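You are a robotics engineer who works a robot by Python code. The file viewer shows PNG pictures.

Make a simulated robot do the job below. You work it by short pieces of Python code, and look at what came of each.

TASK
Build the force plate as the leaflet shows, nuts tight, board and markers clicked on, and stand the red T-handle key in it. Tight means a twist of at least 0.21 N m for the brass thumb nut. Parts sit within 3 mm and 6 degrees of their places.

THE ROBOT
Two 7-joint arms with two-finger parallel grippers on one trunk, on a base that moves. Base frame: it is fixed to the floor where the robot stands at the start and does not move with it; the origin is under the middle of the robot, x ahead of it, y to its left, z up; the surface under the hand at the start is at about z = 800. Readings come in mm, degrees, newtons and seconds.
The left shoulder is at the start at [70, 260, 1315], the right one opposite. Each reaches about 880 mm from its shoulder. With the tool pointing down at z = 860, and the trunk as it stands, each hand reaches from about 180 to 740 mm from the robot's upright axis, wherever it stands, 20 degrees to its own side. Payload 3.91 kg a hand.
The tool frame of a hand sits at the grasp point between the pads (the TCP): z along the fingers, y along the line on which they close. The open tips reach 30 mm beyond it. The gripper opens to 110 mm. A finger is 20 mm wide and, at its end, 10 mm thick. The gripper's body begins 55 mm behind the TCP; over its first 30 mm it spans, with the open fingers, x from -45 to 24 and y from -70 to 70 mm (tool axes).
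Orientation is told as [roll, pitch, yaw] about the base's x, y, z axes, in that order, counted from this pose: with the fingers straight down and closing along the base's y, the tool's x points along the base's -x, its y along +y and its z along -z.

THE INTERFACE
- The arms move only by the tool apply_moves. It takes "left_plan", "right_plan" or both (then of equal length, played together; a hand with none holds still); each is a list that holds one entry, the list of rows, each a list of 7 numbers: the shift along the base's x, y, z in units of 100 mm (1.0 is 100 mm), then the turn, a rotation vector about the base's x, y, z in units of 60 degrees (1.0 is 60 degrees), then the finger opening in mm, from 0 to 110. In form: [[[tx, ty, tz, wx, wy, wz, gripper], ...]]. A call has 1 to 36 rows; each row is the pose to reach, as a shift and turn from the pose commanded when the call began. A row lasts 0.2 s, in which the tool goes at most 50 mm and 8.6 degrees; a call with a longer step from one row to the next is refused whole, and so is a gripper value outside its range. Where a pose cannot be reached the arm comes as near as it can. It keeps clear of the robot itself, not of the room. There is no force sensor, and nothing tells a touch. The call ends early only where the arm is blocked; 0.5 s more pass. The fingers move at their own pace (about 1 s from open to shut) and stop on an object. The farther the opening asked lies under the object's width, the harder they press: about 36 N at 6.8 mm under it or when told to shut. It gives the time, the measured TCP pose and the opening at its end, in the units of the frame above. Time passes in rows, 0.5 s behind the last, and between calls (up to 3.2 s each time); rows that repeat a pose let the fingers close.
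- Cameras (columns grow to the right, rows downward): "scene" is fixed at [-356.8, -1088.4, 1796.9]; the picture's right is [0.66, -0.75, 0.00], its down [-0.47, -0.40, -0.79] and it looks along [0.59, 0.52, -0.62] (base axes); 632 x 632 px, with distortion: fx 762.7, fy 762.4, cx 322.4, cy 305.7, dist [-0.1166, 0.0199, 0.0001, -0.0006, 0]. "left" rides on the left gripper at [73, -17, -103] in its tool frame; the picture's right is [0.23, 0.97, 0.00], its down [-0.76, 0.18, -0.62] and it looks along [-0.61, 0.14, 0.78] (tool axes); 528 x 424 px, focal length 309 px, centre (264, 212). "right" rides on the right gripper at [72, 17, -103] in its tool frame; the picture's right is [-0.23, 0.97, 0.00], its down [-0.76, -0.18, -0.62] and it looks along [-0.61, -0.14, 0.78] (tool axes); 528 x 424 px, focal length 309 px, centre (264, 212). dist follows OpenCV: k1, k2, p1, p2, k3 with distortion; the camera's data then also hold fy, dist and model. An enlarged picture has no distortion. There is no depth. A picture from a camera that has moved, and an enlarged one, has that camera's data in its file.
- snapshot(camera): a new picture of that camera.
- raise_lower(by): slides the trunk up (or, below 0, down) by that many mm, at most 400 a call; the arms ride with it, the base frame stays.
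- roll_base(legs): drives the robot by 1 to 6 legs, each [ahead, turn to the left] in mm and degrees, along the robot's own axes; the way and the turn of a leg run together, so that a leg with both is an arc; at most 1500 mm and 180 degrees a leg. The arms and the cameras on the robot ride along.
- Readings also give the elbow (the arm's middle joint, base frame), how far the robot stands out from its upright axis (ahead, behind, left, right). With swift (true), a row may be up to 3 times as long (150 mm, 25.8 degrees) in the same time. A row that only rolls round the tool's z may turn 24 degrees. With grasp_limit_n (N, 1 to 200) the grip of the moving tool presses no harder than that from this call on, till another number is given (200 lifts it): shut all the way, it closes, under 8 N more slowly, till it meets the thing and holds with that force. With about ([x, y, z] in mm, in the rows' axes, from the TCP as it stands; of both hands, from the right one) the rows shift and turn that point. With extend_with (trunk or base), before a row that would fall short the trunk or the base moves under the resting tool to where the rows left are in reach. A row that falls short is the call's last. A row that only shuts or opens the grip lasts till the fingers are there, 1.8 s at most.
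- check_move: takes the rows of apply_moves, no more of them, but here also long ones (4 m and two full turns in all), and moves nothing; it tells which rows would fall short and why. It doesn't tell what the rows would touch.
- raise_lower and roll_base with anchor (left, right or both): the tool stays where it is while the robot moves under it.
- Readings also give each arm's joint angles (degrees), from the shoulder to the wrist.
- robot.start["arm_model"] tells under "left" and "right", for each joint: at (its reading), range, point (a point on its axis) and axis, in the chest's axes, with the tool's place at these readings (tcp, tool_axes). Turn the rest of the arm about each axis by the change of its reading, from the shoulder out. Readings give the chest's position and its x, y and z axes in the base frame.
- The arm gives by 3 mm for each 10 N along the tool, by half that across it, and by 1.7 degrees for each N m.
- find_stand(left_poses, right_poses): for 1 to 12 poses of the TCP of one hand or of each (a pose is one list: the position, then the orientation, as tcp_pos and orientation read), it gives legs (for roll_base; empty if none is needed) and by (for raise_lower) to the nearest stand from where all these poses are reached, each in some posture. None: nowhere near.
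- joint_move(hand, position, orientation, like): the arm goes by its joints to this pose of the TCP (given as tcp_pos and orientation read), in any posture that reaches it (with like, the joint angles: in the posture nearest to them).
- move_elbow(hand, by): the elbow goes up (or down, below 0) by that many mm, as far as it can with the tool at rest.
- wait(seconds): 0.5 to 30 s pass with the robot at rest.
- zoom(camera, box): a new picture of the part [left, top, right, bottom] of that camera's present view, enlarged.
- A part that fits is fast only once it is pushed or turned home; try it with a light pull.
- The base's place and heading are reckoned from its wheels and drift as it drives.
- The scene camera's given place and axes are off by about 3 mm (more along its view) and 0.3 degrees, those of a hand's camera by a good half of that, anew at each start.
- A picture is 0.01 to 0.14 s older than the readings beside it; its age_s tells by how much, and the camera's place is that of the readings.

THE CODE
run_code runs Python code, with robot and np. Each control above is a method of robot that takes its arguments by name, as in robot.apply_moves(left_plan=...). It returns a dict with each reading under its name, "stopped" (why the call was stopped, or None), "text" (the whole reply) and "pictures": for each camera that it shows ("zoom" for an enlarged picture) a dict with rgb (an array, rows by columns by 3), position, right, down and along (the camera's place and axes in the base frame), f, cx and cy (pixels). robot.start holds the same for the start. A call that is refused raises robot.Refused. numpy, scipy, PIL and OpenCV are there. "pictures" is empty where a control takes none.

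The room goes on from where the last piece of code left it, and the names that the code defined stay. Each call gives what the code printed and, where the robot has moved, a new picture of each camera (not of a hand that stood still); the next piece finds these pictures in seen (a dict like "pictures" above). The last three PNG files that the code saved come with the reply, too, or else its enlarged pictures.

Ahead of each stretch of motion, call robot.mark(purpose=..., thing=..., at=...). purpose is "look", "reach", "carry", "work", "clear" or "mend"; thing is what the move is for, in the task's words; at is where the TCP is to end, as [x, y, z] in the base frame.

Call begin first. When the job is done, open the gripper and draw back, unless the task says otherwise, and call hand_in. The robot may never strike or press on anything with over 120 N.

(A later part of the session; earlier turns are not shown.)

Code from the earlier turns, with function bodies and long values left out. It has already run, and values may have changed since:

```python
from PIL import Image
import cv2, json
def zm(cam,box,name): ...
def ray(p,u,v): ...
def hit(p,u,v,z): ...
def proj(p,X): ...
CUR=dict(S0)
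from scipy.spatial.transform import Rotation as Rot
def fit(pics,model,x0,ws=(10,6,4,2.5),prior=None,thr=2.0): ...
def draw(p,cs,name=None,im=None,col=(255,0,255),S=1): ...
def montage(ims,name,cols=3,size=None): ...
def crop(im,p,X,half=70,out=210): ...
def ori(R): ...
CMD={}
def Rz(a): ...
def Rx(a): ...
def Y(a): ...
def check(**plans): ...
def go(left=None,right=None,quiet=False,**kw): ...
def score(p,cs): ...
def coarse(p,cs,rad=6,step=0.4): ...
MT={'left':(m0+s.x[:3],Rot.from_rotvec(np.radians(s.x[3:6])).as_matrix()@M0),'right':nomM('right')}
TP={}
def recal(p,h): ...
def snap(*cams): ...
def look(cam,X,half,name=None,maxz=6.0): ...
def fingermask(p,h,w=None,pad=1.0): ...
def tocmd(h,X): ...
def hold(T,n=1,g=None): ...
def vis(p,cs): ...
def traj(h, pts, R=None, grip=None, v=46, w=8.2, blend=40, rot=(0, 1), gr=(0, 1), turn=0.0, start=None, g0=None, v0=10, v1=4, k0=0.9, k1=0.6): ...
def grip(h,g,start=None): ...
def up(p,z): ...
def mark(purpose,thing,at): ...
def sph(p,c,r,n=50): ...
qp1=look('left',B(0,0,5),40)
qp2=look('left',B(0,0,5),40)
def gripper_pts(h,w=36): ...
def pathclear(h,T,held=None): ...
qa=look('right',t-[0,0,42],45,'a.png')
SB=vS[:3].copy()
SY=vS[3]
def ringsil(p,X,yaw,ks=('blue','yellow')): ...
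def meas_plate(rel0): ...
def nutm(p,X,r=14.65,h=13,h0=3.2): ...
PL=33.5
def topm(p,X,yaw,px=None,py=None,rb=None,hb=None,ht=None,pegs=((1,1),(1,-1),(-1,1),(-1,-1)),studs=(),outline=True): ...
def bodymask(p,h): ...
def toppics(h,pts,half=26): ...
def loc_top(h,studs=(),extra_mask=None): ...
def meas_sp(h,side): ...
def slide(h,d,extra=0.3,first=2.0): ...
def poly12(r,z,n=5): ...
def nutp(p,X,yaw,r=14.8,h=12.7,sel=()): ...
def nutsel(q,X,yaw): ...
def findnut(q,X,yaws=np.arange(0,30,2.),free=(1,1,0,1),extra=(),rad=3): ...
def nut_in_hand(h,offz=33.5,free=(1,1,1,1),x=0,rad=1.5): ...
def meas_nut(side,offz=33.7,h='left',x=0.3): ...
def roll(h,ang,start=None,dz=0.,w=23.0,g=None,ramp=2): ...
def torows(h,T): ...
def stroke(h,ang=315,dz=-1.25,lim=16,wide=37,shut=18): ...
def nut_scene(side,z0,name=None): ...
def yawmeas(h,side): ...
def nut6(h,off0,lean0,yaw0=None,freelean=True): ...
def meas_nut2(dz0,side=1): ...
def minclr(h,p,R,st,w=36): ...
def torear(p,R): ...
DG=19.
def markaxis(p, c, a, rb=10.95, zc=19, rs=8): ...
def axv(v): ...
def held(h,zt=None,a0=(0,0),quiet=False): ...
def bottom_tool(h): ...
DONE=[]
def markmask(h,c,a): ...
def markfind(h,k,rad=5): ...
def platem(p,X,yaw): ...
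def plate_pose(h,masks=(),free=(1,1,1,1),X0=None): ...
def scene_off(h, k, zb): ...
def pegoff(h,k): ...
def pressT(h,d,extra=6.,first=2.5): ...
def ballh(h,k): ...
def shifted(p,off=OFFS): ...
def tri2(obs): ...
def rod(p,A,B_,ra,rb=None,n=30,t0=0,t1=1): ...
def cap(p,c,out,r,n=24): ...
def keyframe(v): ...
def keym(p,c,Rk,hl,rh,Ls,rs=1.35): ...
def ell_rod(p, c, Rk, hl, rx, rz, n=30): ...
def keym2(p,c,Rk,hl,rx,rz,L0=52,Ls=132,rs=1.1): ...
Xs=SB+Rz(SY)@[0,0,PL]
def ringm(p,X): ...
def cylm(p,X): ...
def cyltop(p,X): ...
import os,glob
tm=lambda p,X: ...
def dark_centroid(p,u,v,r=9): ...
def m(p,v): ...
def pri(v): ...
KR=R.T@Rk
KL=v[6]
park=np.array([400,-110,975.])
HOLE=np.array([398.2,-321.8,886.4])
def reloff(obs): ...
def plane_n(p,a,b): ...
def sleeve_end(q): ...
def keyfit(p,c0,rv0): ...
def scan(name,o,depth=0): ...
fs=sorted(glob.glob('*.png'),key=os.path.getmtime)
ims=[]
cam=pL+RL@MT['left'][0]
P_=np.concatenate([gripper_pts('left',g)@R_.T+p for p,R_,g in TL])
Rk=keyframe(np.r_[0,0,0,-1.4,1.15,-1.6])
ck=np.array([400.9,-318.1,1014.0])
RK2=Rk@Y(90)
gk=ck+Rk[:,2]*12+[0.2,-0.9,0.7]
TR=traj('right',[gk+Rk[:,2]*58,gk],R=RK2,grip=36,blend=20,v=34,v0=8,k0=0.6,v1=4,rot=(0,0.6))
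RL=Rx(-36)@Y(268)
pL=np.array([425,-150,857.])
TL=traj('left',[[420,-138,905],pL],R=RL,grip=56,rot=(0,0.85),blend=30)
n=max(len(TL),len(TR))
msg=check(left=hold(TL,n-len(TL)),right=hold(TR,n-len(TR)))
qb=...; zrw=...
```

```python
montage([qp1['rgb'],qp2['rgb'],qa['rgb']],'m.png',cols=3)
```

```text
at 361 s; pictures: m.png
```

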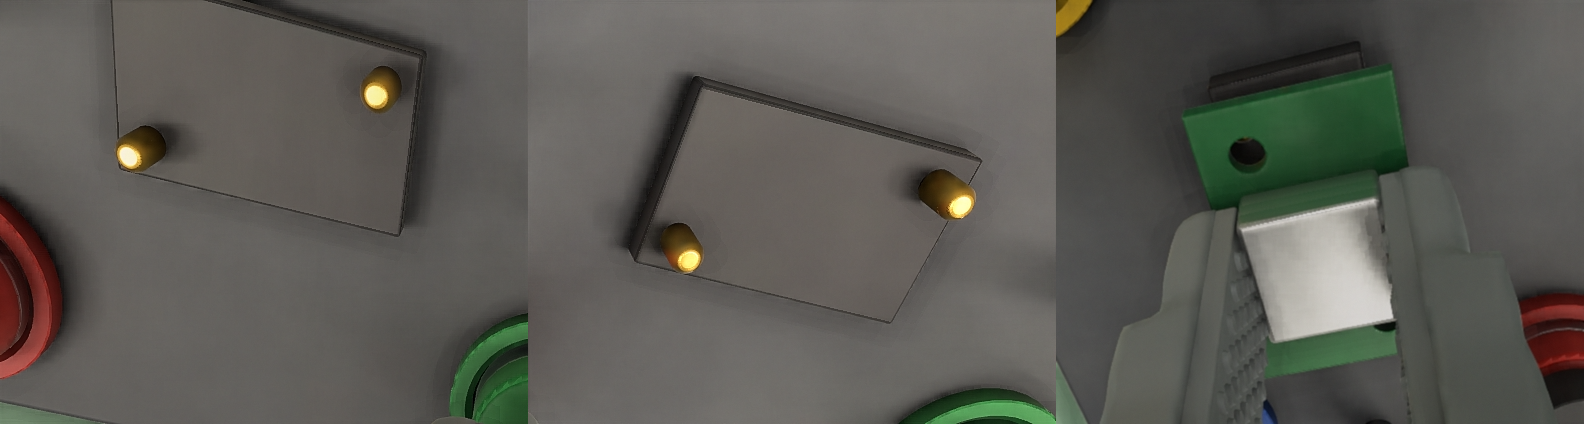

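```python
def onplane(p,u,v,yl):
    o,d=ray(p,u,v); n=Rz(-1.8)@[0,1,0]; c=np.array([398.2,-322,0]); s_=((c-o)@n+yl)/(d@n); X=o+d*s_; return Rz(1.8)@(X-c)
for nm,u,v,yl in(('pedestal foot L',280,237,22),('pedestal foot R',536,280,22),('board under L',238,279,25),('board under R',561,333,25),('board top L',234,306,25),('board top R',558,361,25)): print(nm,onplane(qb,u/1.5,v/1.5,yl))
t,R=TP['right']
def keyfit(p,c0,rv0,holepx):
    mm=lambda p,v:keym2(p,v[:3],keyframe(v),36.15,6.1,7.95,95,126)
    best=max((score(p,mm(p,np.r_[c0+[a,b_,0],rv0])[:4]),a,b_) for a in np.arange(-6,6.1,.5) for b_ in np.arange(-6,6.1,.5)); v0=np.r_[c0+[best[1],best[2],0],rv0]
    hole=hit(p,*holepx,886.2)
    def pri(v): 
        Rk=keyframe(v); s_=(v[2]-hole[2])/Rk[2,2]; return np.r_[(v-v0)*0.05,((v[:3]-Rk[:,2]*s_)-hole)[:2]*2]
    v,e=fit([p],mm,v0,ws=(6,4,2.5,1.5),prior=pri); return v,e,draw(p,vis(p,mm(p,v)))
v,e,i=keyfit(zrw,t+R@[0,0,10.5],np.array([-1.4,1.15,-1.6]),(269,89)); print(v,e,'in tool',R.T@(v[:3]-t),(R.T@keyframe(v)).round(3)); KV4=v
montage([i],'m.png',cols=1)
```

```text
pedestal foot L [-13.65  22.   813.18]
pedestal foot R [ 12.1   22.   812.99]
board under L [-16.66  25.   819.12]
board under R [ 15.3   25.   818.95]
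board top L [-16.54  25.   821.91]
board top R [ 15.44  25.   821.87]
[ 400.38 -318.08 1014.28   -1.18    1.28   -1.96] (0.08, 80) in tool [-1.46 -0.81 10.55] [[ 0.01 -1.    0.  ]
 [-1.   -0.01 -0.01]
 [ 0.01 -0.   -1.  ]]
at 361 s; pictures: m.png
```

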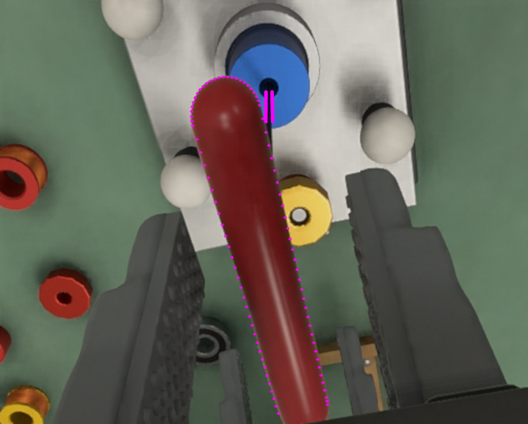

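```python
pr=CMD['right'][0].copy(); Rr0=CMD['right'][1]; ez=keyframe(KV4)[:,2]
T0=grip('right',2)
TR=traj('right',[pr+ez*40],start=T0[-1],v=7,v0=3,k0=0.3,v1=7)
RW=Y(88.2); wait=np.array([455,-490,1088.])
TR+=traj('right',[pr+ez*62,wait],start=TR[-1],R=RW,rot=(0.2,1),v=34,v0=9,blend=15)
ball=np.array([441.3,-288.9,870.7]); hl=ball+[0,0,DG+14]
TL=traj('left',[[430,-195,925],hl+[0,4,38],hl],R=Y(268.2),grip=34,rot=(0,0.7),gr=(0,0.5),blend=25,v=30)
TL=[(CMD['left'][0].copy(),CMD['left'][1],56.)]*7+TL
n=max(len(TL),len(TR)); print(len(TL),len(TR)); msg=check(left=hold(TL,n-len(TL)),right=hold(TR,n-len(TR))); print(msg)
for k in range(0,n,2): print(TL[min(k,len(TL)-1)][0].round(),TR[min(k,len(TR)-1)][0].round())
if msg.startswith('every row'):
    mark('mend','red T-handle key',wait); go(right=T0,quiet=True)
    mark('mend','white marker',ball+[0,0,DG]); go(left=TL,right=TR)
    snap('scene','left','right'); t,R=TP['left']
    q=fingermask(look('left',ball-[0,0,5],26),'left'); c0=ball.copy(); c0[:2]+=coarse(q,[sph(q,c0,10.95,70)],4,0.3)
    c,e=fit([q],lambda p,v:[sph(p,v,10.95,90)],c0,ws=(6,4,3),prior=lambda v:(v-c0)*0.05,thr=1.0); print(c,e,'in tool',R.T@(c-t))
    qs=look('scene',Xs+[0,0,30],60)
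    montage([draw(q,vis(q,[sph(q,c,10.95,60)])),qs['rgb']],'m.png',cols=2)
```

```text
17 16
every row is in reach
[ 425. -150.  857.] [ 401. -319. 1030.]
[ 425. -150.  857.] [ 402. -318. 1040.]
[ 425. -150.  857.] [ 402. -318. 1053.]
[ 425. -150.  857.] [ 402. -318. 1067.]
[ 427. -172.  890.] [ 410. -342. 1089.]
[ 432. -210.  927.] [ 429. -404. 1088.]
[ 438. -262.  937.] [ 446. -461. 1088.]
[ 441. -288.  917.] [ 454. -485. 1088.]
[ 441. -289.  904.] [ 455. -490. 1088.]
left t 365.3 tcp [ 440.7 -288.6  903.9] [-0.2, 0.2, -91.7] err [-0.6  0.3  0.2] [0.21 0.19 0.1 ] open 33.8 q [70.5, -2.1, -116.6, 97.9, -67.2, -22.6, 97.3] elbow [508.4, -82.9, 1262.3]
right t 365.3 tcp [ 455.  -489.2 1087.2] [-0.1, 0.0, 88.6] err [ 0.   0.8 -0.8] [-0.  -0.1  0.4] open 10.8 q [99.5, 24.1, -116.8, 136.5, -67.8, -10.3, 110.9] elbow [524.7, -692.3, 1444.6]
[ 442.26 -288.6   870.46] (0.19, 86) in tool [-0.27  1.86 33.06]
at 365 s; pictures: scene, right, left, m.png
```

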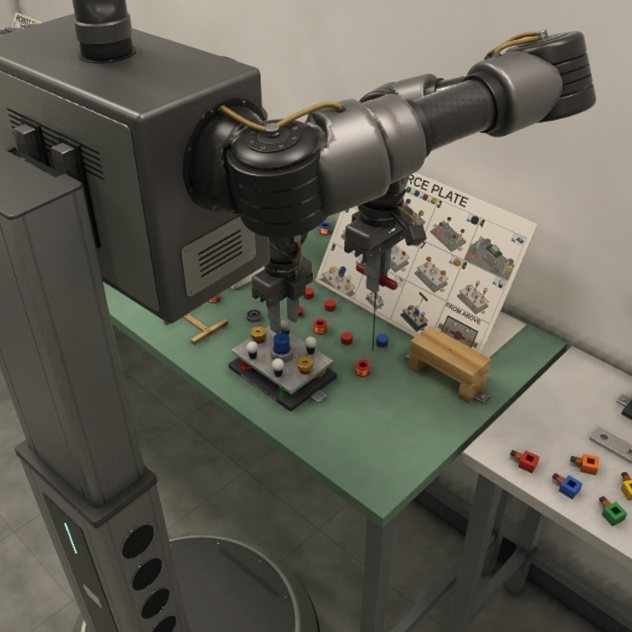

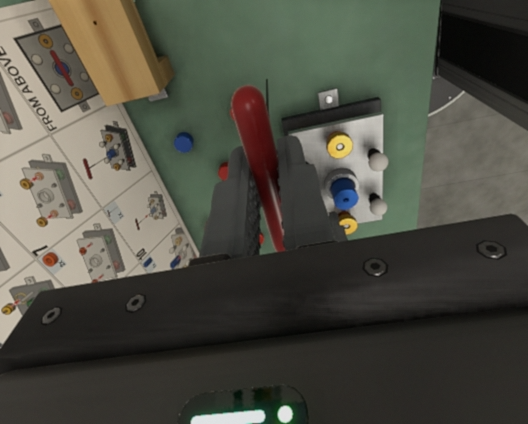

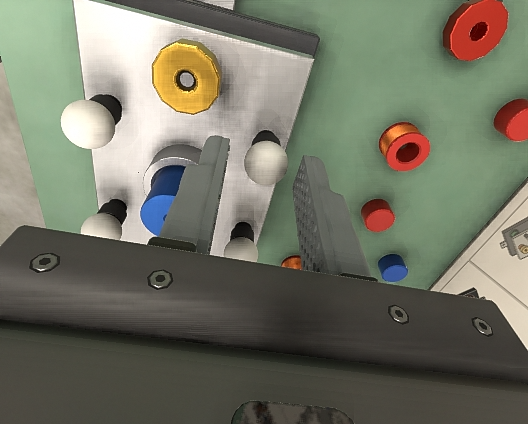

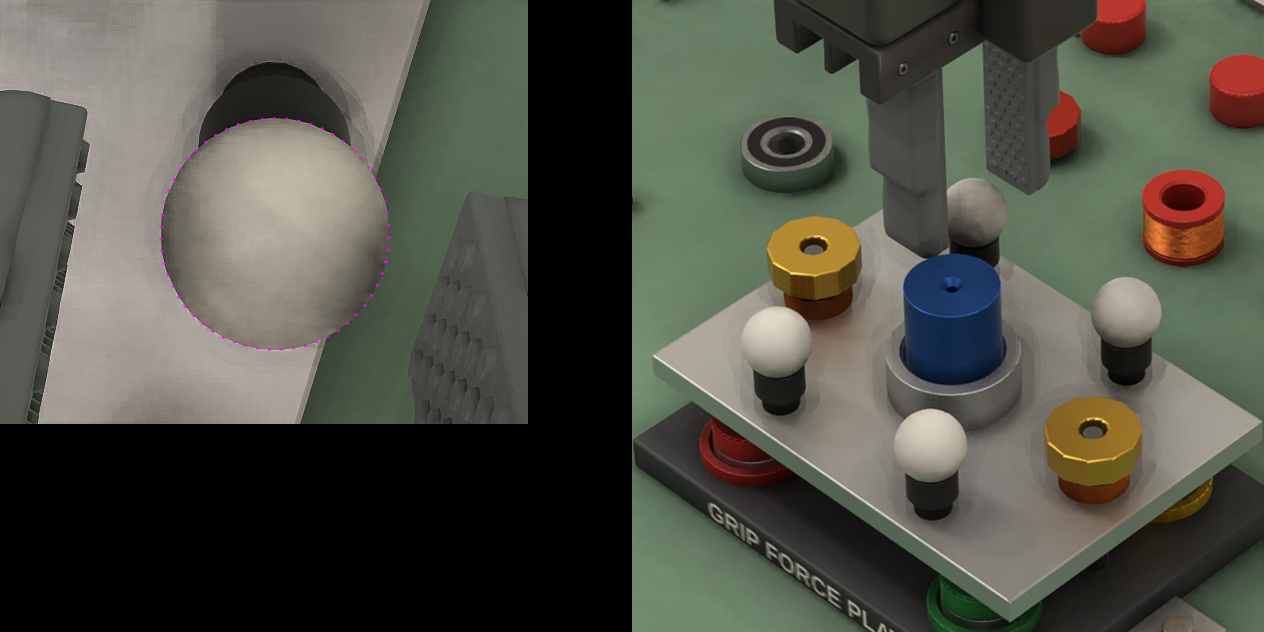

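```python
tg=tocmd('left',c+[-0.2,0,DG]); TL=hold(traj('left',[tg],v=8,v0=6,v1=3),1); TL+=grip('left',10,start=TL[-1])
go(left=TL); zg=CMD['left'][0][2]
Xk=SB+Rz(SY)@[42.4,34.35,PL]
def shot(): snap('scene'); q=look('scene',Xk+[0,0,15],40); return q
s_g=shot(); r0=ballh('left',(1,1)); L_g=CUR['left']
go(left=traj('left',[CMD['left'][0]+[0,0,10]],v=5,v0=3,v1=3))
DONE.remove((1,1)); snap('left'); s_u=shot(); d,ims=pegoff('left',(1,1))
montage(ims[:1]+ims[2:]+[crop(s_g['rgb'],s_g,Xk+[0,0,15],90,424),crop(s_u['rgb'],s_u,Xk+[0,0,15],90,424)],'m.png',cols=3)
```

```text
left t 366.8 tcp [ 441.8 -289.   889.2] [-0.2, 0.3, -91.7] err [-1.1   0.16 -0.44] [0.31 0.19 0.1 ] open 19.9 q [69.0, -2.2, -117.4, 95.1, -65.6, -23.0, 94.6] elbow [505.0, -83.5, 1252.7]
ball - peg foot [ 1.12 -0.07 27.33] ball in tool [-0.81 -0.07 17.68] tcp-cmd [-0.79  0.44 -0.43] plate [ 397.54 -322.59  844.2    -1.57]
left t 367.9 tcp [ 443.9 -288.8  899.8] [-0.2, 0.3, -91.7] err [1.   0.36 0.16] [0.31 0.19 0.1 ] open 19.8 q [70.1, -2.0, -116.5, 96.6, -66.8, -22.5, 95.9] elbow [507.4, -84.5, 1258.3]
left ball [ 443.86 -289.85  882.76] in tool [-0.78 -0.09 17.62] lean of top x,y [ 4.47 -0.4 ] bottom [ 442.38 -289.71  863.81] (0.19, 64)
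plate [ 397.7  -323.08  844.2    -1.78] (0.39, 122)
peg - marker bottom (hand cam) [ -1.23  -0.35 -13.61]
at 368 s; pictures: scene, left, m.png
```

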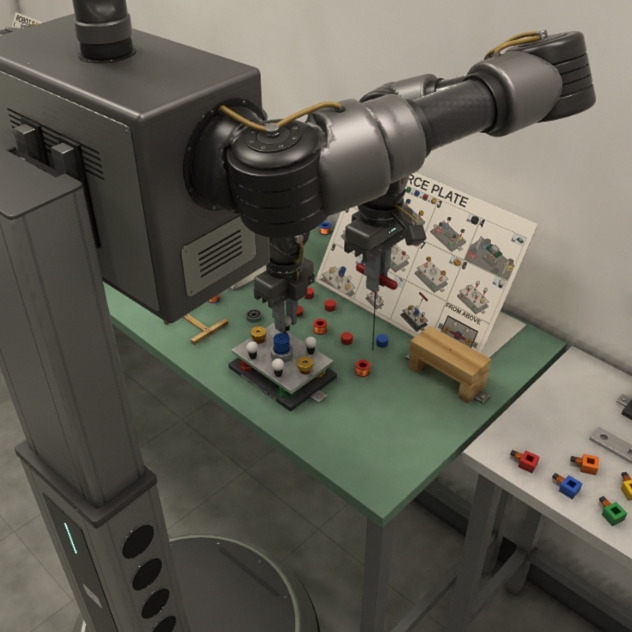

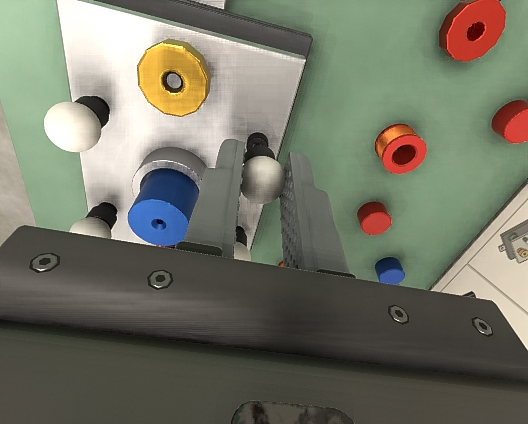

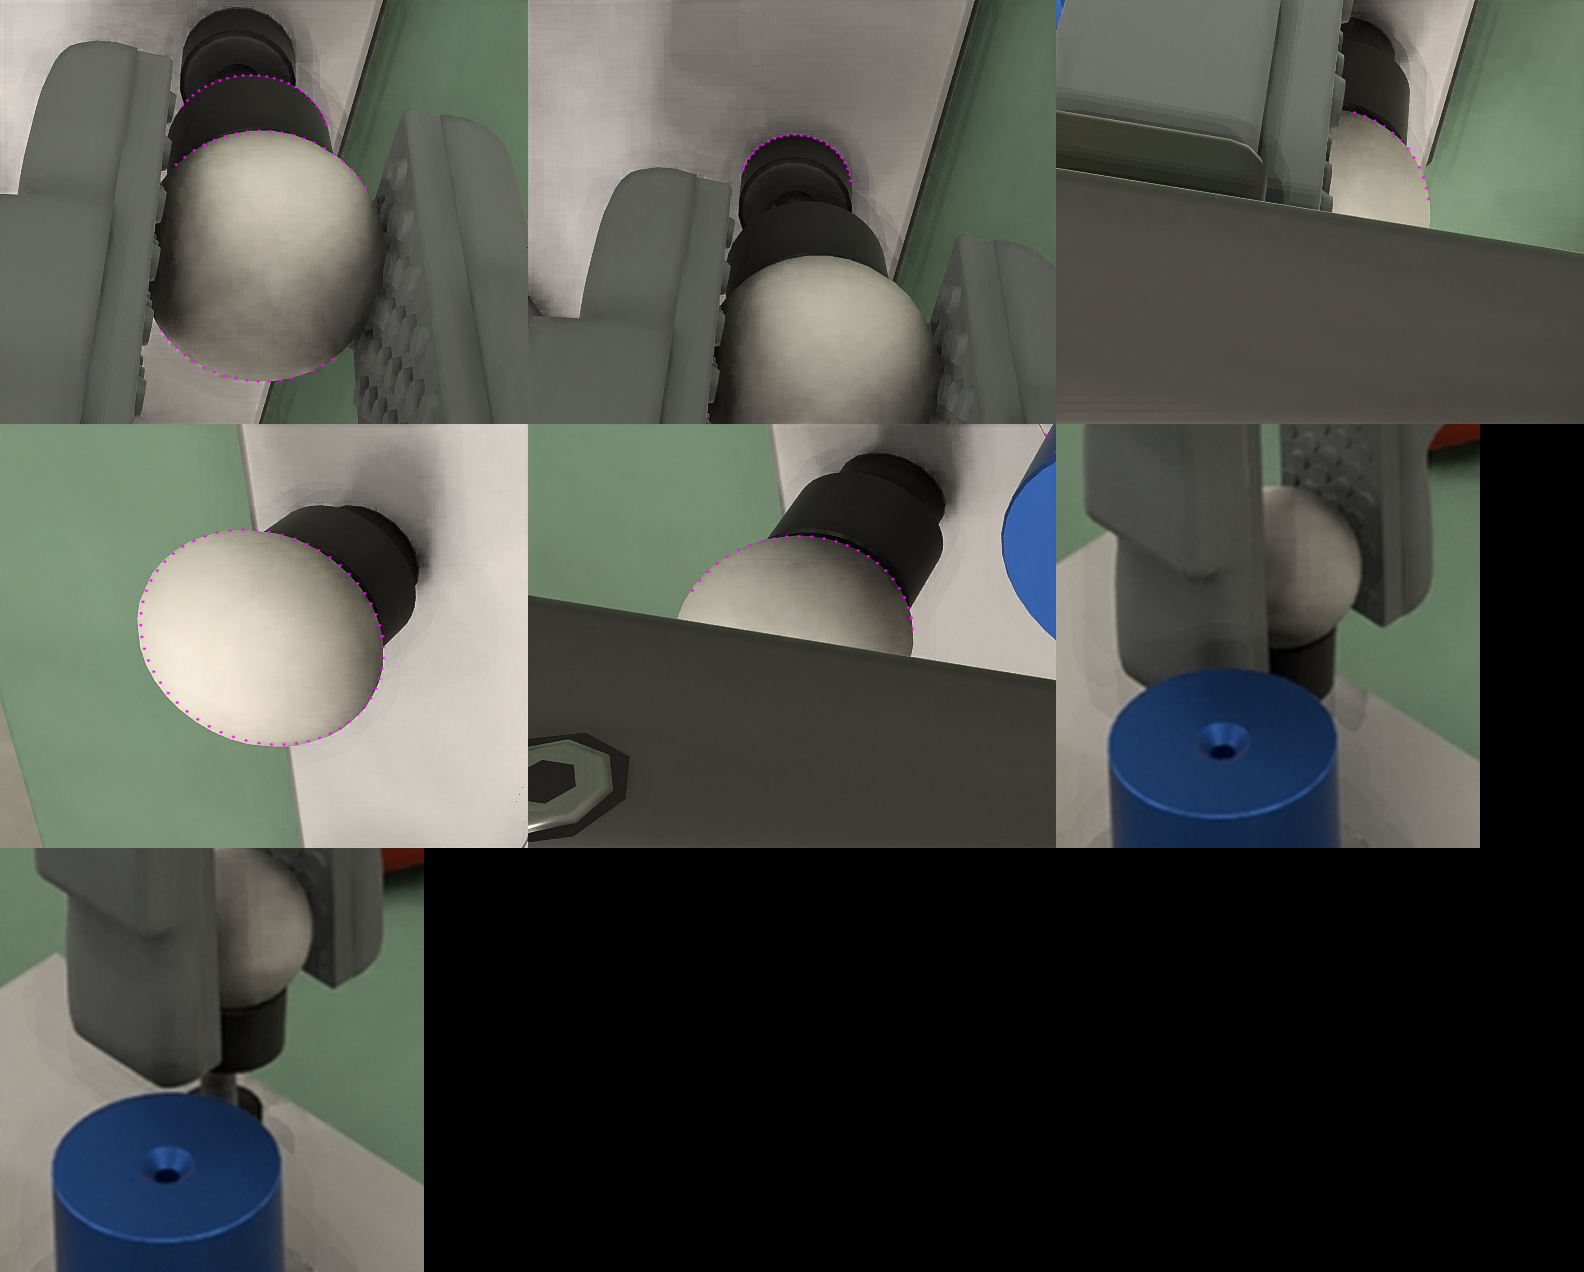

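```python
c,a,_=held('left',quiet=True); t,R=TP['left']; b=c-a*19
rvv=np.cross(a,[0,0,1.]); Q=Rot.from_rotvec(rvv/np.linalg.norm(rvv)*np.arccos(a[2])).as_matrix()
bt=R.T@(b-t); Rn=Q@CMD['left'][1]; tn=(b+[d[0],d[1],-3.0])-Rn@bt
go(left=traj('left',[tocmd('left',tn)],R=Rn,v=3,v0=3,v1=2,w=2.5))
snap('left'); s_u=shot(); d,ims=pegoff('left',(1,1))
montage(ims[:1]+ims[2:3]+[crop(s_u['rgb'],s_u,Xk+[0,0,15],90,424)],'m.png',cols=3)
```

```text
left t 368.8 tcp [ 440.7 -289.8  896.3] [4.3, -0.3, -91.8] err [ 1.95 -0.62 -0.35] [-0.05  0.19  0.01] open 19.8 q [69.3, -2.6, -117.9, 99.1, -67.0, -28.8, 99.1] elbow [506.1, -89.5, 1252.0]
left ball [ 441.38 -290.89  879.12] in tool [-0.81 -0.08 17.68] lean of top x,y [0.04 0.07] bottom [ 441.37 -290.91  860.12] (0.17, 66)
plate [ 398.4  -322.93  844.2    -1.68] (0.66, 97)
peg - marker bottom (hand cam) [ 0.42  1.07 -9.92]
at 369 s; pictures: scene, left, m.png
```

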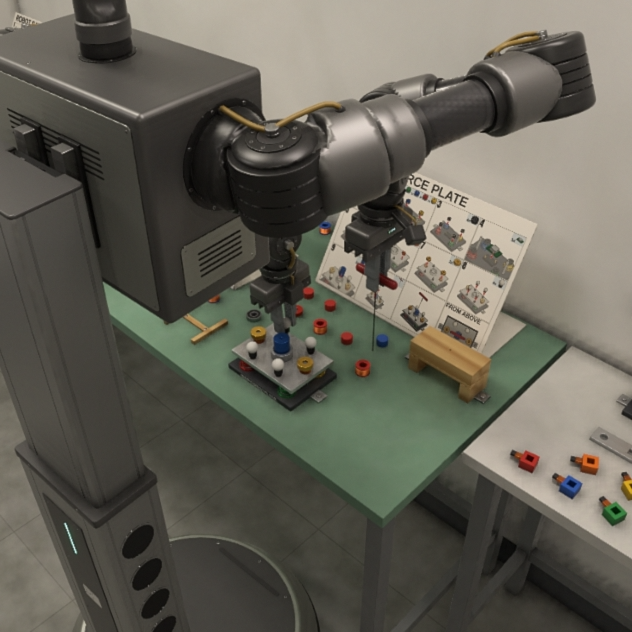

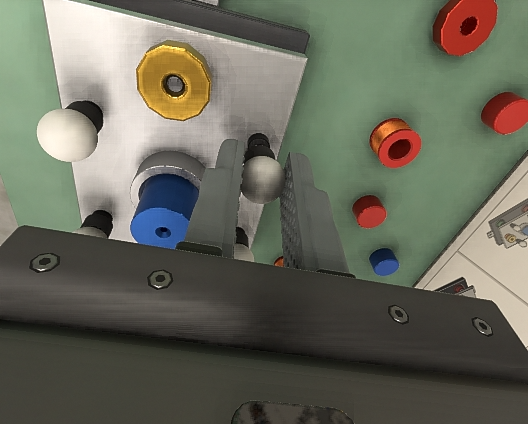

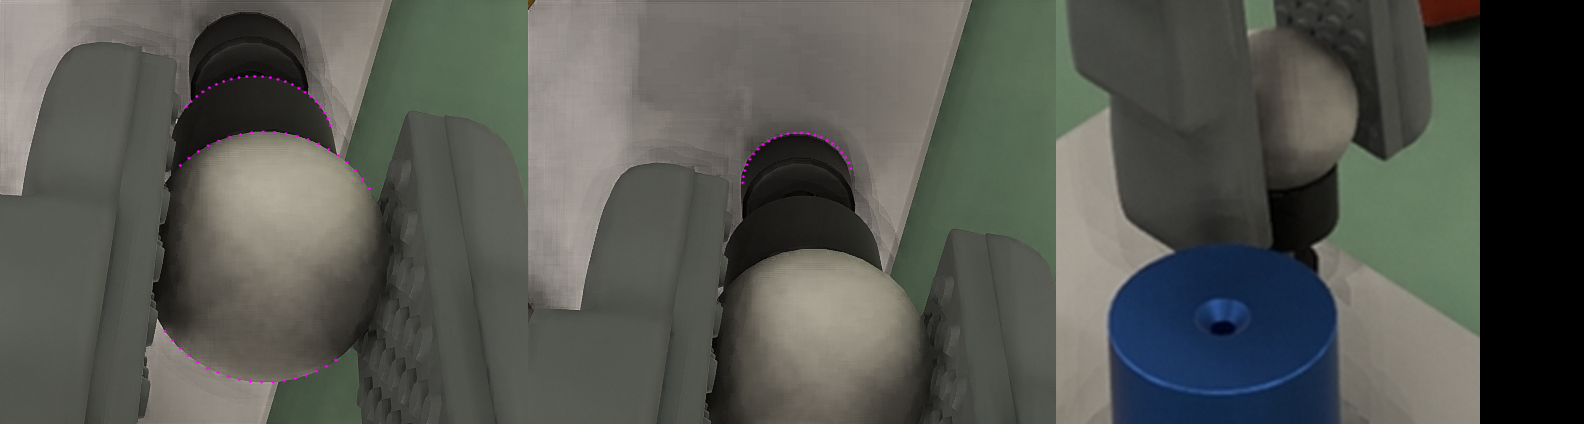

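```python
d=np.array([0.3,1.25,-9.6]); DONE.append((1,1))
go(left=hold(pressT('left',d,extra=7.3,first=0.8),1))
def ballscene(q):
    def arc(p,v):
        s_=sph(p,Xk+[0.65,-0.65,25]+np.array([0.66*v[0],-0.75*v[0],v[1]]),10.95,120); u=proj(p,s_); cx=u[:,0].mean(); k=np.nonzero(u[:,0]>cx+4)[0]
        k=np.r_[k[k>60],k[k<=60]] if (np.diff(k)>1).any() else k
        return [s_[k]]
    idx={}
    def arc2(p,v):
        cc=Xk+[0.65,-0.65,25]+np.array([0.66*v[0],-0.75*v[0],v[1]]); return [cap(p,cc,np.array([0.66,-0.75,0]),10.95,50)[4:-4]]
    b=max((score(q,arc2(q,(a,z))),a,z) for a in np.arange(-2,2.1,.25) for z in np.arange(-2,5,.25)); v,e=fit([q],arc2,b[1:],ws=(2.5,2,1.5),thr=1.0); return v.round(2),e
s_p=shot(); r1=ballh('left',(1,1)); print('gripped loose',ballscene(s_g),'pressed',ballscene(s_p))
p0=CMD['left'][0].copy()
go(left=traj('left',[up(p0,888.5)],v=3.5,v0=3.5,v1=1.2))
s_l=shot(); r2=ballh('left',(1,1)); print('pulled',ballscene(s_l))
montage([crop(s['rgb'],s,Xk+[0,0,15],90,424) for s in(s_g,s_p,s_l)],'m.png',cols=3)
```

```text
left t 370.3 tcp [ 439.8 -288.   887. ] [4.6, -0.3, -91.7] err [ 0.75 -0.07  7.25] [-0.06 -0.11  0.11] open 19.8 q [68.2, -2.4, -118.4, 97.7, -66.0, -29.7, 97.6] elbow [505.6, -86.8, 1248.7]
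ball - peg foot [-0.52  0.56 25.55] ball in tool [-0.84  0.01 17.7 ] tcp-cmd [ 0.92 -0.2   7.65] plate [ 398.35 -322.55  844.2    -1.94]
gripped loose (array([1.07, 2.08]), (0.09, 34)) pressed (array([-0.2 ,  0.06]), (0.08, 32))
left t 371.3 tcp [ 440.  -288.   887.1] [4.5, -0.3, -91.7] err [ 0.95 -0.07 -1.4 ] [-0.06 -0.01  0.11] open 19.8 q [68.3, -2.2, -118.3, 98.1, -66.1, -29.8, 97.8] elbow [502.7, -82.2, 1246.9]
ball - peg foot [-0.31  0.31 26.19] ball in tool [-0.84 -0.04 17.69] tcp-cmd [ 0.63 -0.41 -0.48] plate [ 397.96 -322.76  844.2    -1.62]
pulled (array([-0.16,  0.09]), (0.09, 31))
at 371 s; pictures: scene, left, m.png
```

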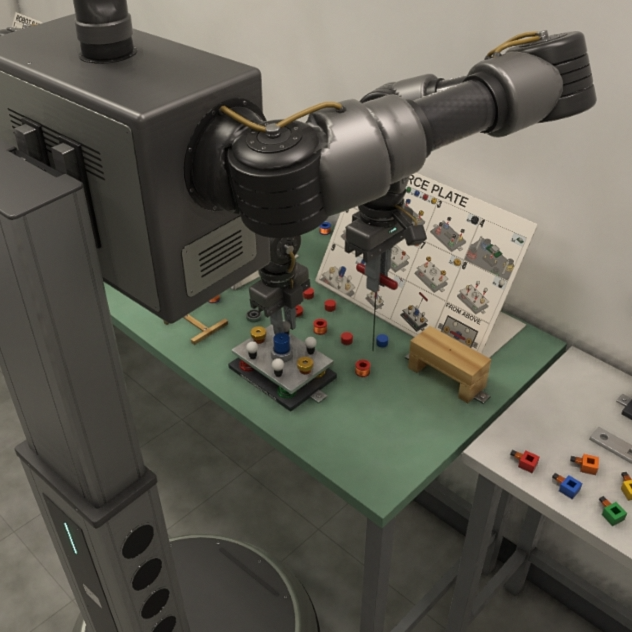

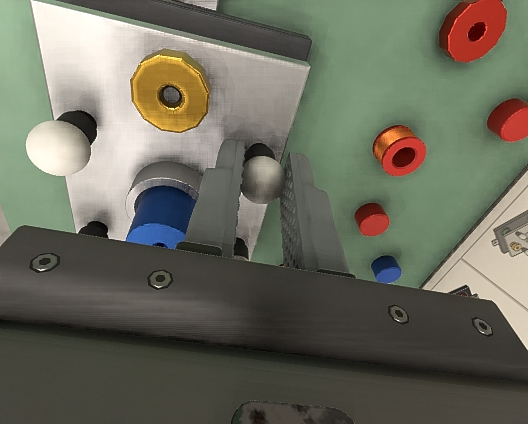

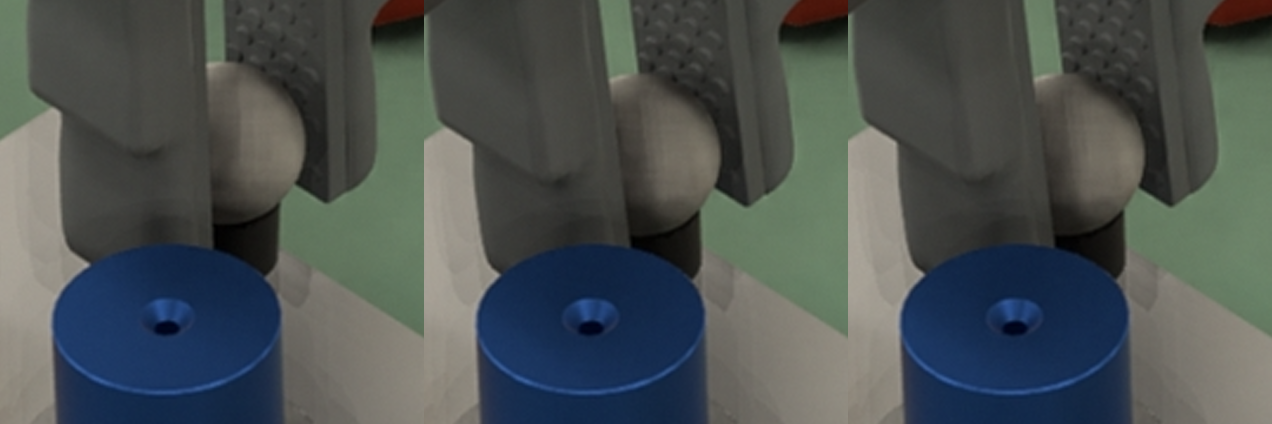

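```python
pl=CMD['left'][0].copy(); Rl0=CMD['left'][1]
mark('clear','white marker',pl+[0,0,60])
go(left=[(pl+[0,0,-1.3],Rl0,10.),(pl+[0,0,-1.3],Rl0,33.)])
s_r=shot(); print('released',ballscene(s_r))
snap('right'); t,R=TP['right']
zrw=zm('right',[140,50,390,251],'zr.png'); recal(zrw,'right'); zrw['cam']='right'; fingermask(zrw,'right',pad=1.0); bodymask(zrw,'right')
zt=zm('right',[220,45,310,117],'zt.png'); recal(zt,'right'); zt['cam']='right'
montage([crop(s['rgb'],s,Xk+[0,0,15],90,424) for s in(s_l,s_r)],'m.png',cols=2)
```

```text
left t 372.2 tcp [ 438.1 -288.4  885.5] [4.4, -0.3, -91.6] err [-0.95 -0.47 -1.7 ] [-0.06  0.09  0.21] open 32.6 q [68.0, -2.3, -118.3, 97.9, -66.1, -29.8, 97.8] elbow [502.9, -84.8, 1245.8]
released (array([-0.16,  0.12]), (0.09, 30))
at 372 s; pictures: scene, left, zr.png, zt.png, m.png
```

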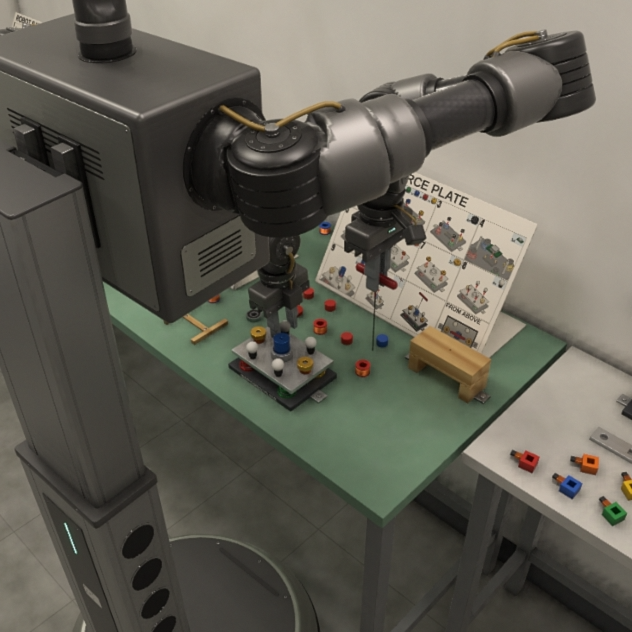

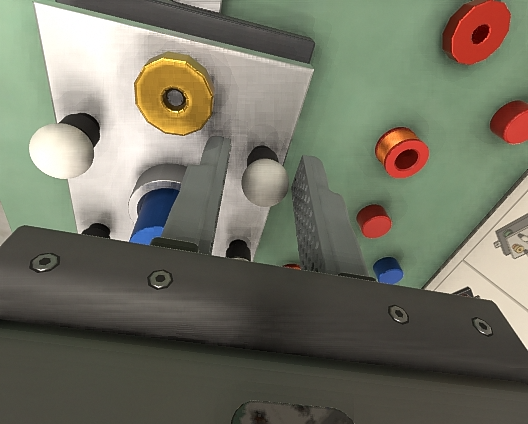

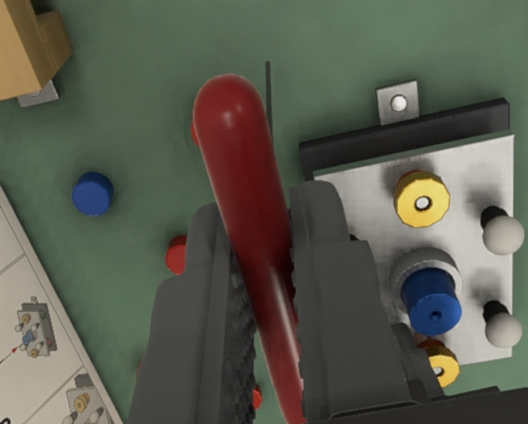

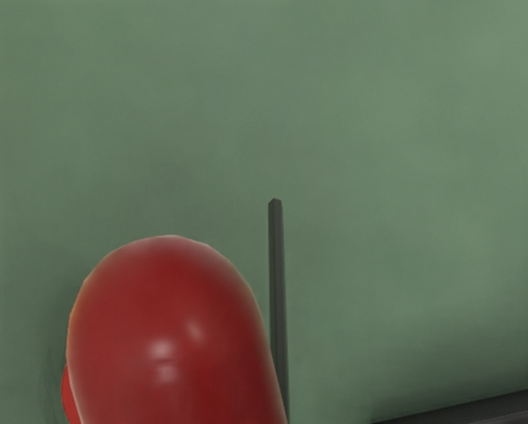

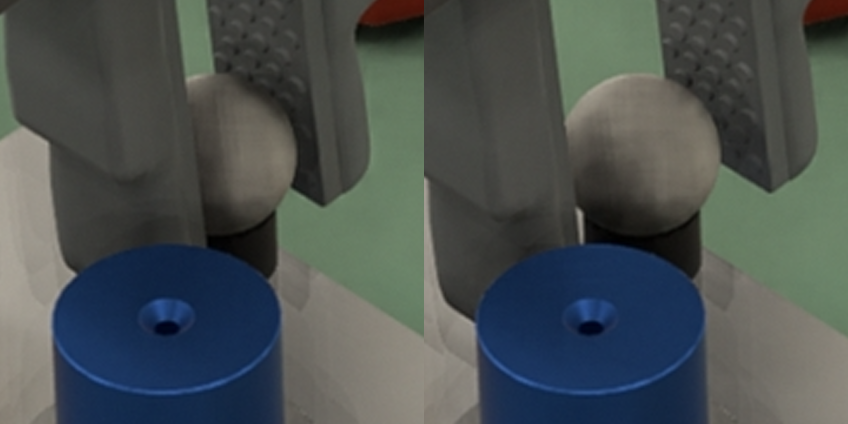

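```python
t,R=TP['right']
mm=lambda p,v:keym2(p,v[:3],keyframe(v),36.15,6.1,7.95,120,KL-2)
v0=np.r_[t+R@[-1.5,0,10.6],np.degrees(Rot.from_matrix(R@KR).as_rotvec())]
pri=lambda v:np.r_[(v-v0)*0.05,(proj(zt,v[:3]-keyframe(v)[:,2]*KL)[0]-[275,204.5])*1.5]
v,e=fit([zrw,zt],mm,v0,ws=(8,6,4,2.5,1.5),prior=pri); KC=R.T@(v[:3]-t); KR=R.T@keyframe(v); TIP=KC-KR[:,2]*KL; print(e,KC,KR[:,2].round(4).tolist(),KR[:,1].round(4).tolist(),TIP)
im0=draw(zt,mm(zt,v))
pl=CMD['left'][0].copy(); Rl0=CMD['left'][1]
TL=traj('left',[pl-Rl0[:,2]*72,park],R=Y(205),grip=42,rot=(0.25,1),gr=(0.25,0.7),blend=20,v0=5,k0=0.5)
RKP=Rz(-1.8)@KR.T; tgt=HOLE+[0,0,7]-RKP@TIP; print(ori(RKP),tgt)
pr=CMD['right'][0].copy()
TR=traj('right',[tgt+[6,-18,21],tgt+[0,0,12],tgt],R=RKP,rot=(0.05,0.7),blend=22,v=34,v0=5,k0=0.5)
TR=[(pr,CMD['right'][1],2.)]*6+TR
n=max(len(TL),len(TR)); print(len(TL),len(TR)); msg=check(left=hold(TL,n-len(TL)),right=hold(TR,n-len(TR))); print(msg)
if msg.startswith('every row'):
    mark('carry','red T-handle key',tgt-[0,0,39]); go(left=TL,right=TR)
    snap('scene','left','right')
    qr=look('right',HOLE+[0,0,3],24); ql=look('left',HOLE+[0,0,10],30); qs=look('scene',Xs+[0,0,50],40)
    print('marker',ballscene(shot()))
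    montage([qr['rgb'],ql['rgb'],qs['rgb']],'m.png',cols=3)
```

```text
(0.13, 124) [-0.83  0.46  8.14] [0.0526, 0.0131, -0.9985] [-0.9986, 0.0122, -0.0524] [ -9.35  -1.67 169.84]
[ 0.75  3.01 87.54] [ 398.74 -322.23 1063.5 ]
14 16
every row is in reach
left t 375.8 tcp [ 400.6 -112.2  974.2] [-0.3, 0.1, -155.0] err [ 0.6 -2.2 -0.8] [0.31 0.04 0.  ] open 41.9 q [81.6, 22.2, -124.7, 131.3, -65.2, -30.2, 38.9] elbow [511.4, 73.6, 1330.3]
right t 375.8 tcp [ 399.4 -324.1 1063.9] [0.8, 2.9, 87.7] err [ 0.66 -1.87  0.4 ] [0.12 0.04 0.16] open 10.8 q [94.9, -8.4, -112.8, 124.0, -69.1, -6.2, 133.3] elbow [536.7, -478.8, 1421.8]
marker (array([-0.13,  0.22]), (0.1, 34))
at 376 s; pictures: scene, right, left, m.png
```

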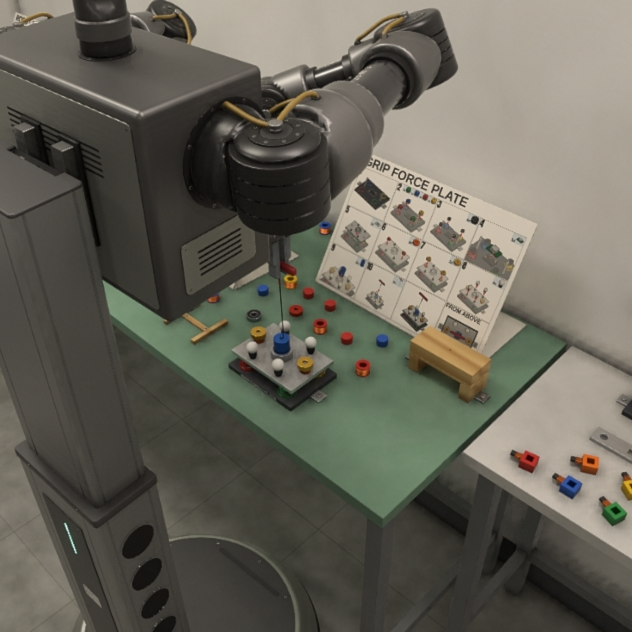

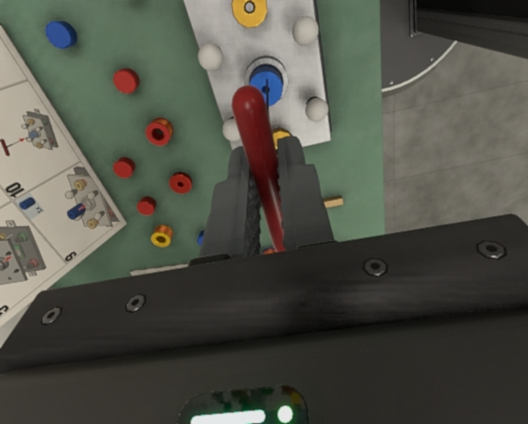

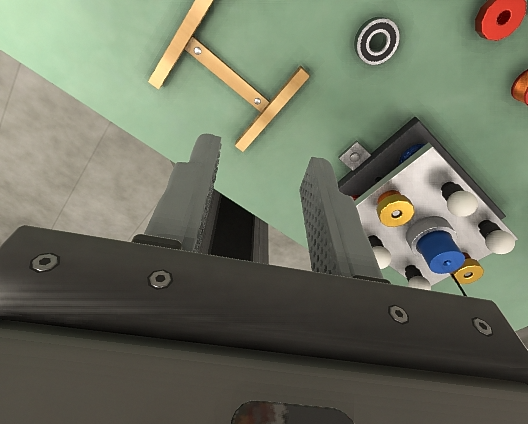

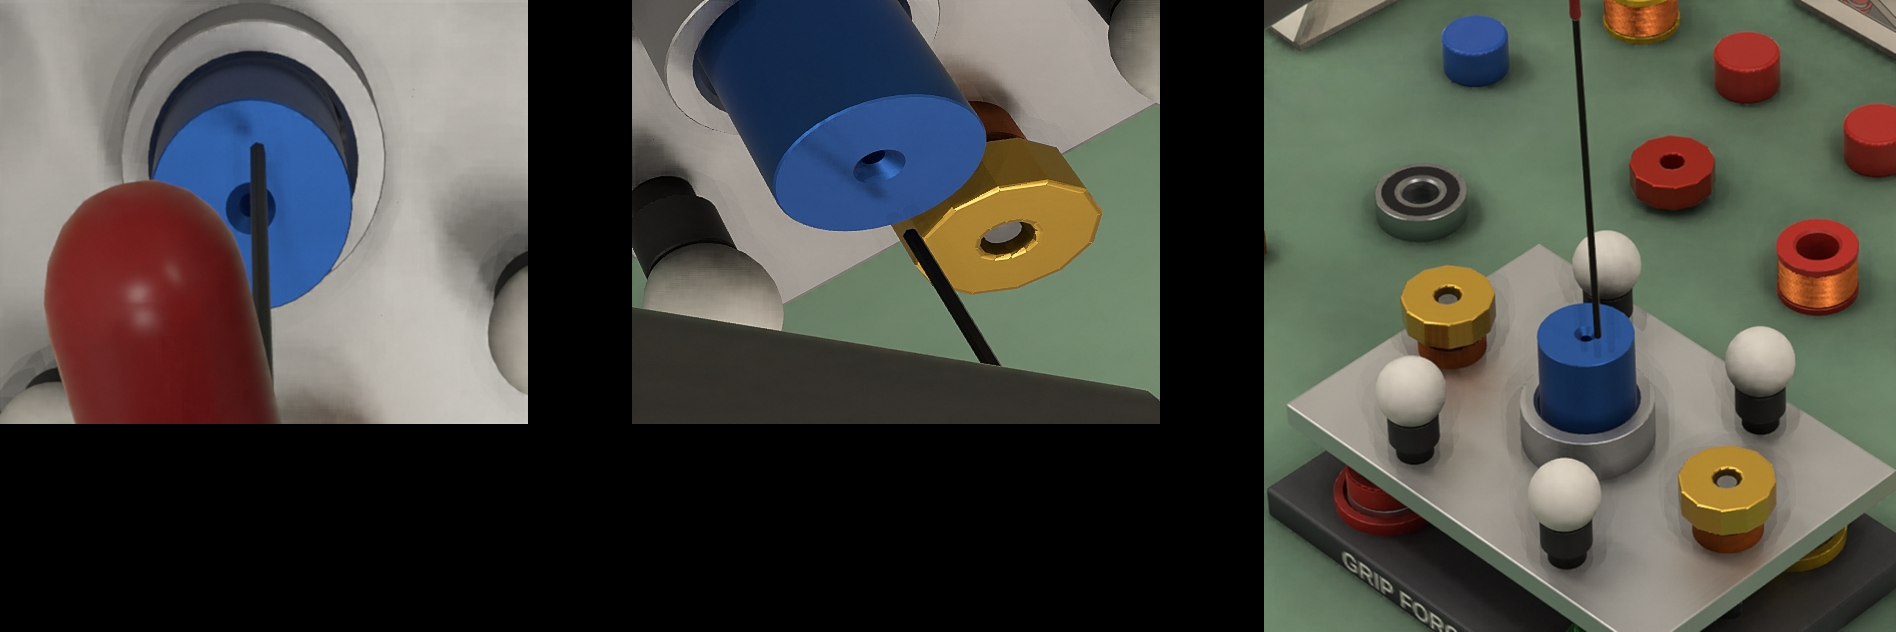

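```python
off,res=reloff([(qr,(250.5,208.5),(257.5,149.5)),(ql,(247,165.5),(279,234)),(qs,(322,333.5),(332.5,336))]); print('tip - hole',off,res)
def shaftline(p,a,b,w=9):
    im=p['rgb'].astype(float).max(2); P_=[]
    for s_ in np.linspace(0.06,0.97,40):
        u=np.array(a)+(np.array(b)-np.array(a))*s_; v_=int(round(u[1])); xs=np.arange(int(u[0])-w,int(u[0])+w+1); row=im[v_,xs]; wt=np.clip((np.sort(row)[-3]+row.min())/2+0.0-row,0,None)>0
        P_.append([(xs*wt).sum()/wt.sum(),v_])
    P_=np.array(P_); k=np.polyfit(P_[:,1],P_[:,0],1); r=P_[:,0]-np.polyval(k,P_[:,1]); ok=np.abs(r)<1; k=np.polyfit(P_[ok,1],P_[ok,0],1); return (np.polyval(k,a[1]),a[1]),(np.polyval(k,b[1]),b[1])
l1=shaftline(ql,(279,234),(361,361),14); l2=shaftline(qs,(332.5,336),(312,22),7); l3=shaftline(qr,(257.5,149.5),(259.5,230),14); print(l1,l2)
n1=plane_n(ql,*l1); n2=plane_n(qs,*l2); ax_=np.cross(n1,n2); ax_/=ax_[2]; print('lean deg',np.degrees(ax_[:2]))
t,R=TP['right']; hole=hit(qr,250.5,208.5,886.4); tip=hole+off; print('tip in tool',R.T@(tip-t)); cc=t+R@[-1.4,0,10.6]; print('lean by hand',np.degrees(((cc-tip)/(cc-tip)[2])[:2]),np.linalg.norm(cc-tip))
```

```text
right [ 400.17 -322.07  886.4 ]
left [ 398.94 -324.32  886.4 ]
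scene [ 402.5  -328.54  883.3 ]
tip - hole [-3.55 -9.12  6.16] [ 0.08  0.75 -0.64  0.45  2.41  0.53]
((np.float64(277.9492524370992), 234), (np.float64(356.5361734258064), 361)) ((np.float64(333.481453936952), 336), (np.float64(311.38921111265813), 22))
lean deg [0.95 2.79]
tip in tool [ -1.73   0.07 171.28]
lean by hand [0.91 2.83] 160.68296994837436
at 376 s; pictures: none, as the robot has not moved
```

```python
TIP=R.T@(tip-t); a=(cc-tip)/np.linalg.norm(cc-tip); rvv=np.cross(a,[0,0,1.]); Q=Rot.from_rotvec(rvv/np.linalg.norm(rvv)*np.arccos(a[2])).as_matrix()
Rn=Q@CMD['right'][1]; Rn=Rz(88.2-ori(Rn)[2])@Rn; print(ori(Rn)); tn=hole+[0,0,5]-Rn@R.T@CMD['right'][1]@np.eye(3)@CMD['right'][1].T@R@TIP if False else hole+[0,0,5]-(Rn@CMD['right'][1].T@R)@TIP
go(right=traj('right',[tocmd('right',tn)],R=Rn,v=3,v0=3,v1=2,w=1.0))
snap('scene','left','right')
qr=look('right',HOLE+[0,0,3],24); ql=look('left',HOLE+[0,0,10],30); qs=look('scene',Xs+[0,0,50],40)
montage([qr['rgb'],ql['rgb'],qs['rgb']],'m.png',cols=3)
```

```text
[-0.04  0.15 88.2 ]
right t 377.1 tcp [ 399.6 -321.6 1061.8] [-0.1, 0.1, 88.2] err [ 0.02 -0.05 -0.7 ] [ 0.05 -0.06  0.  ] open 10.8 q [94.3, -7.5, -112.8, 125.2, -68.4, -9.6, 132.8] elbow [539.1, -486.5, 1420.1]
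at 377 s; pictures: scene, right, m.png
```

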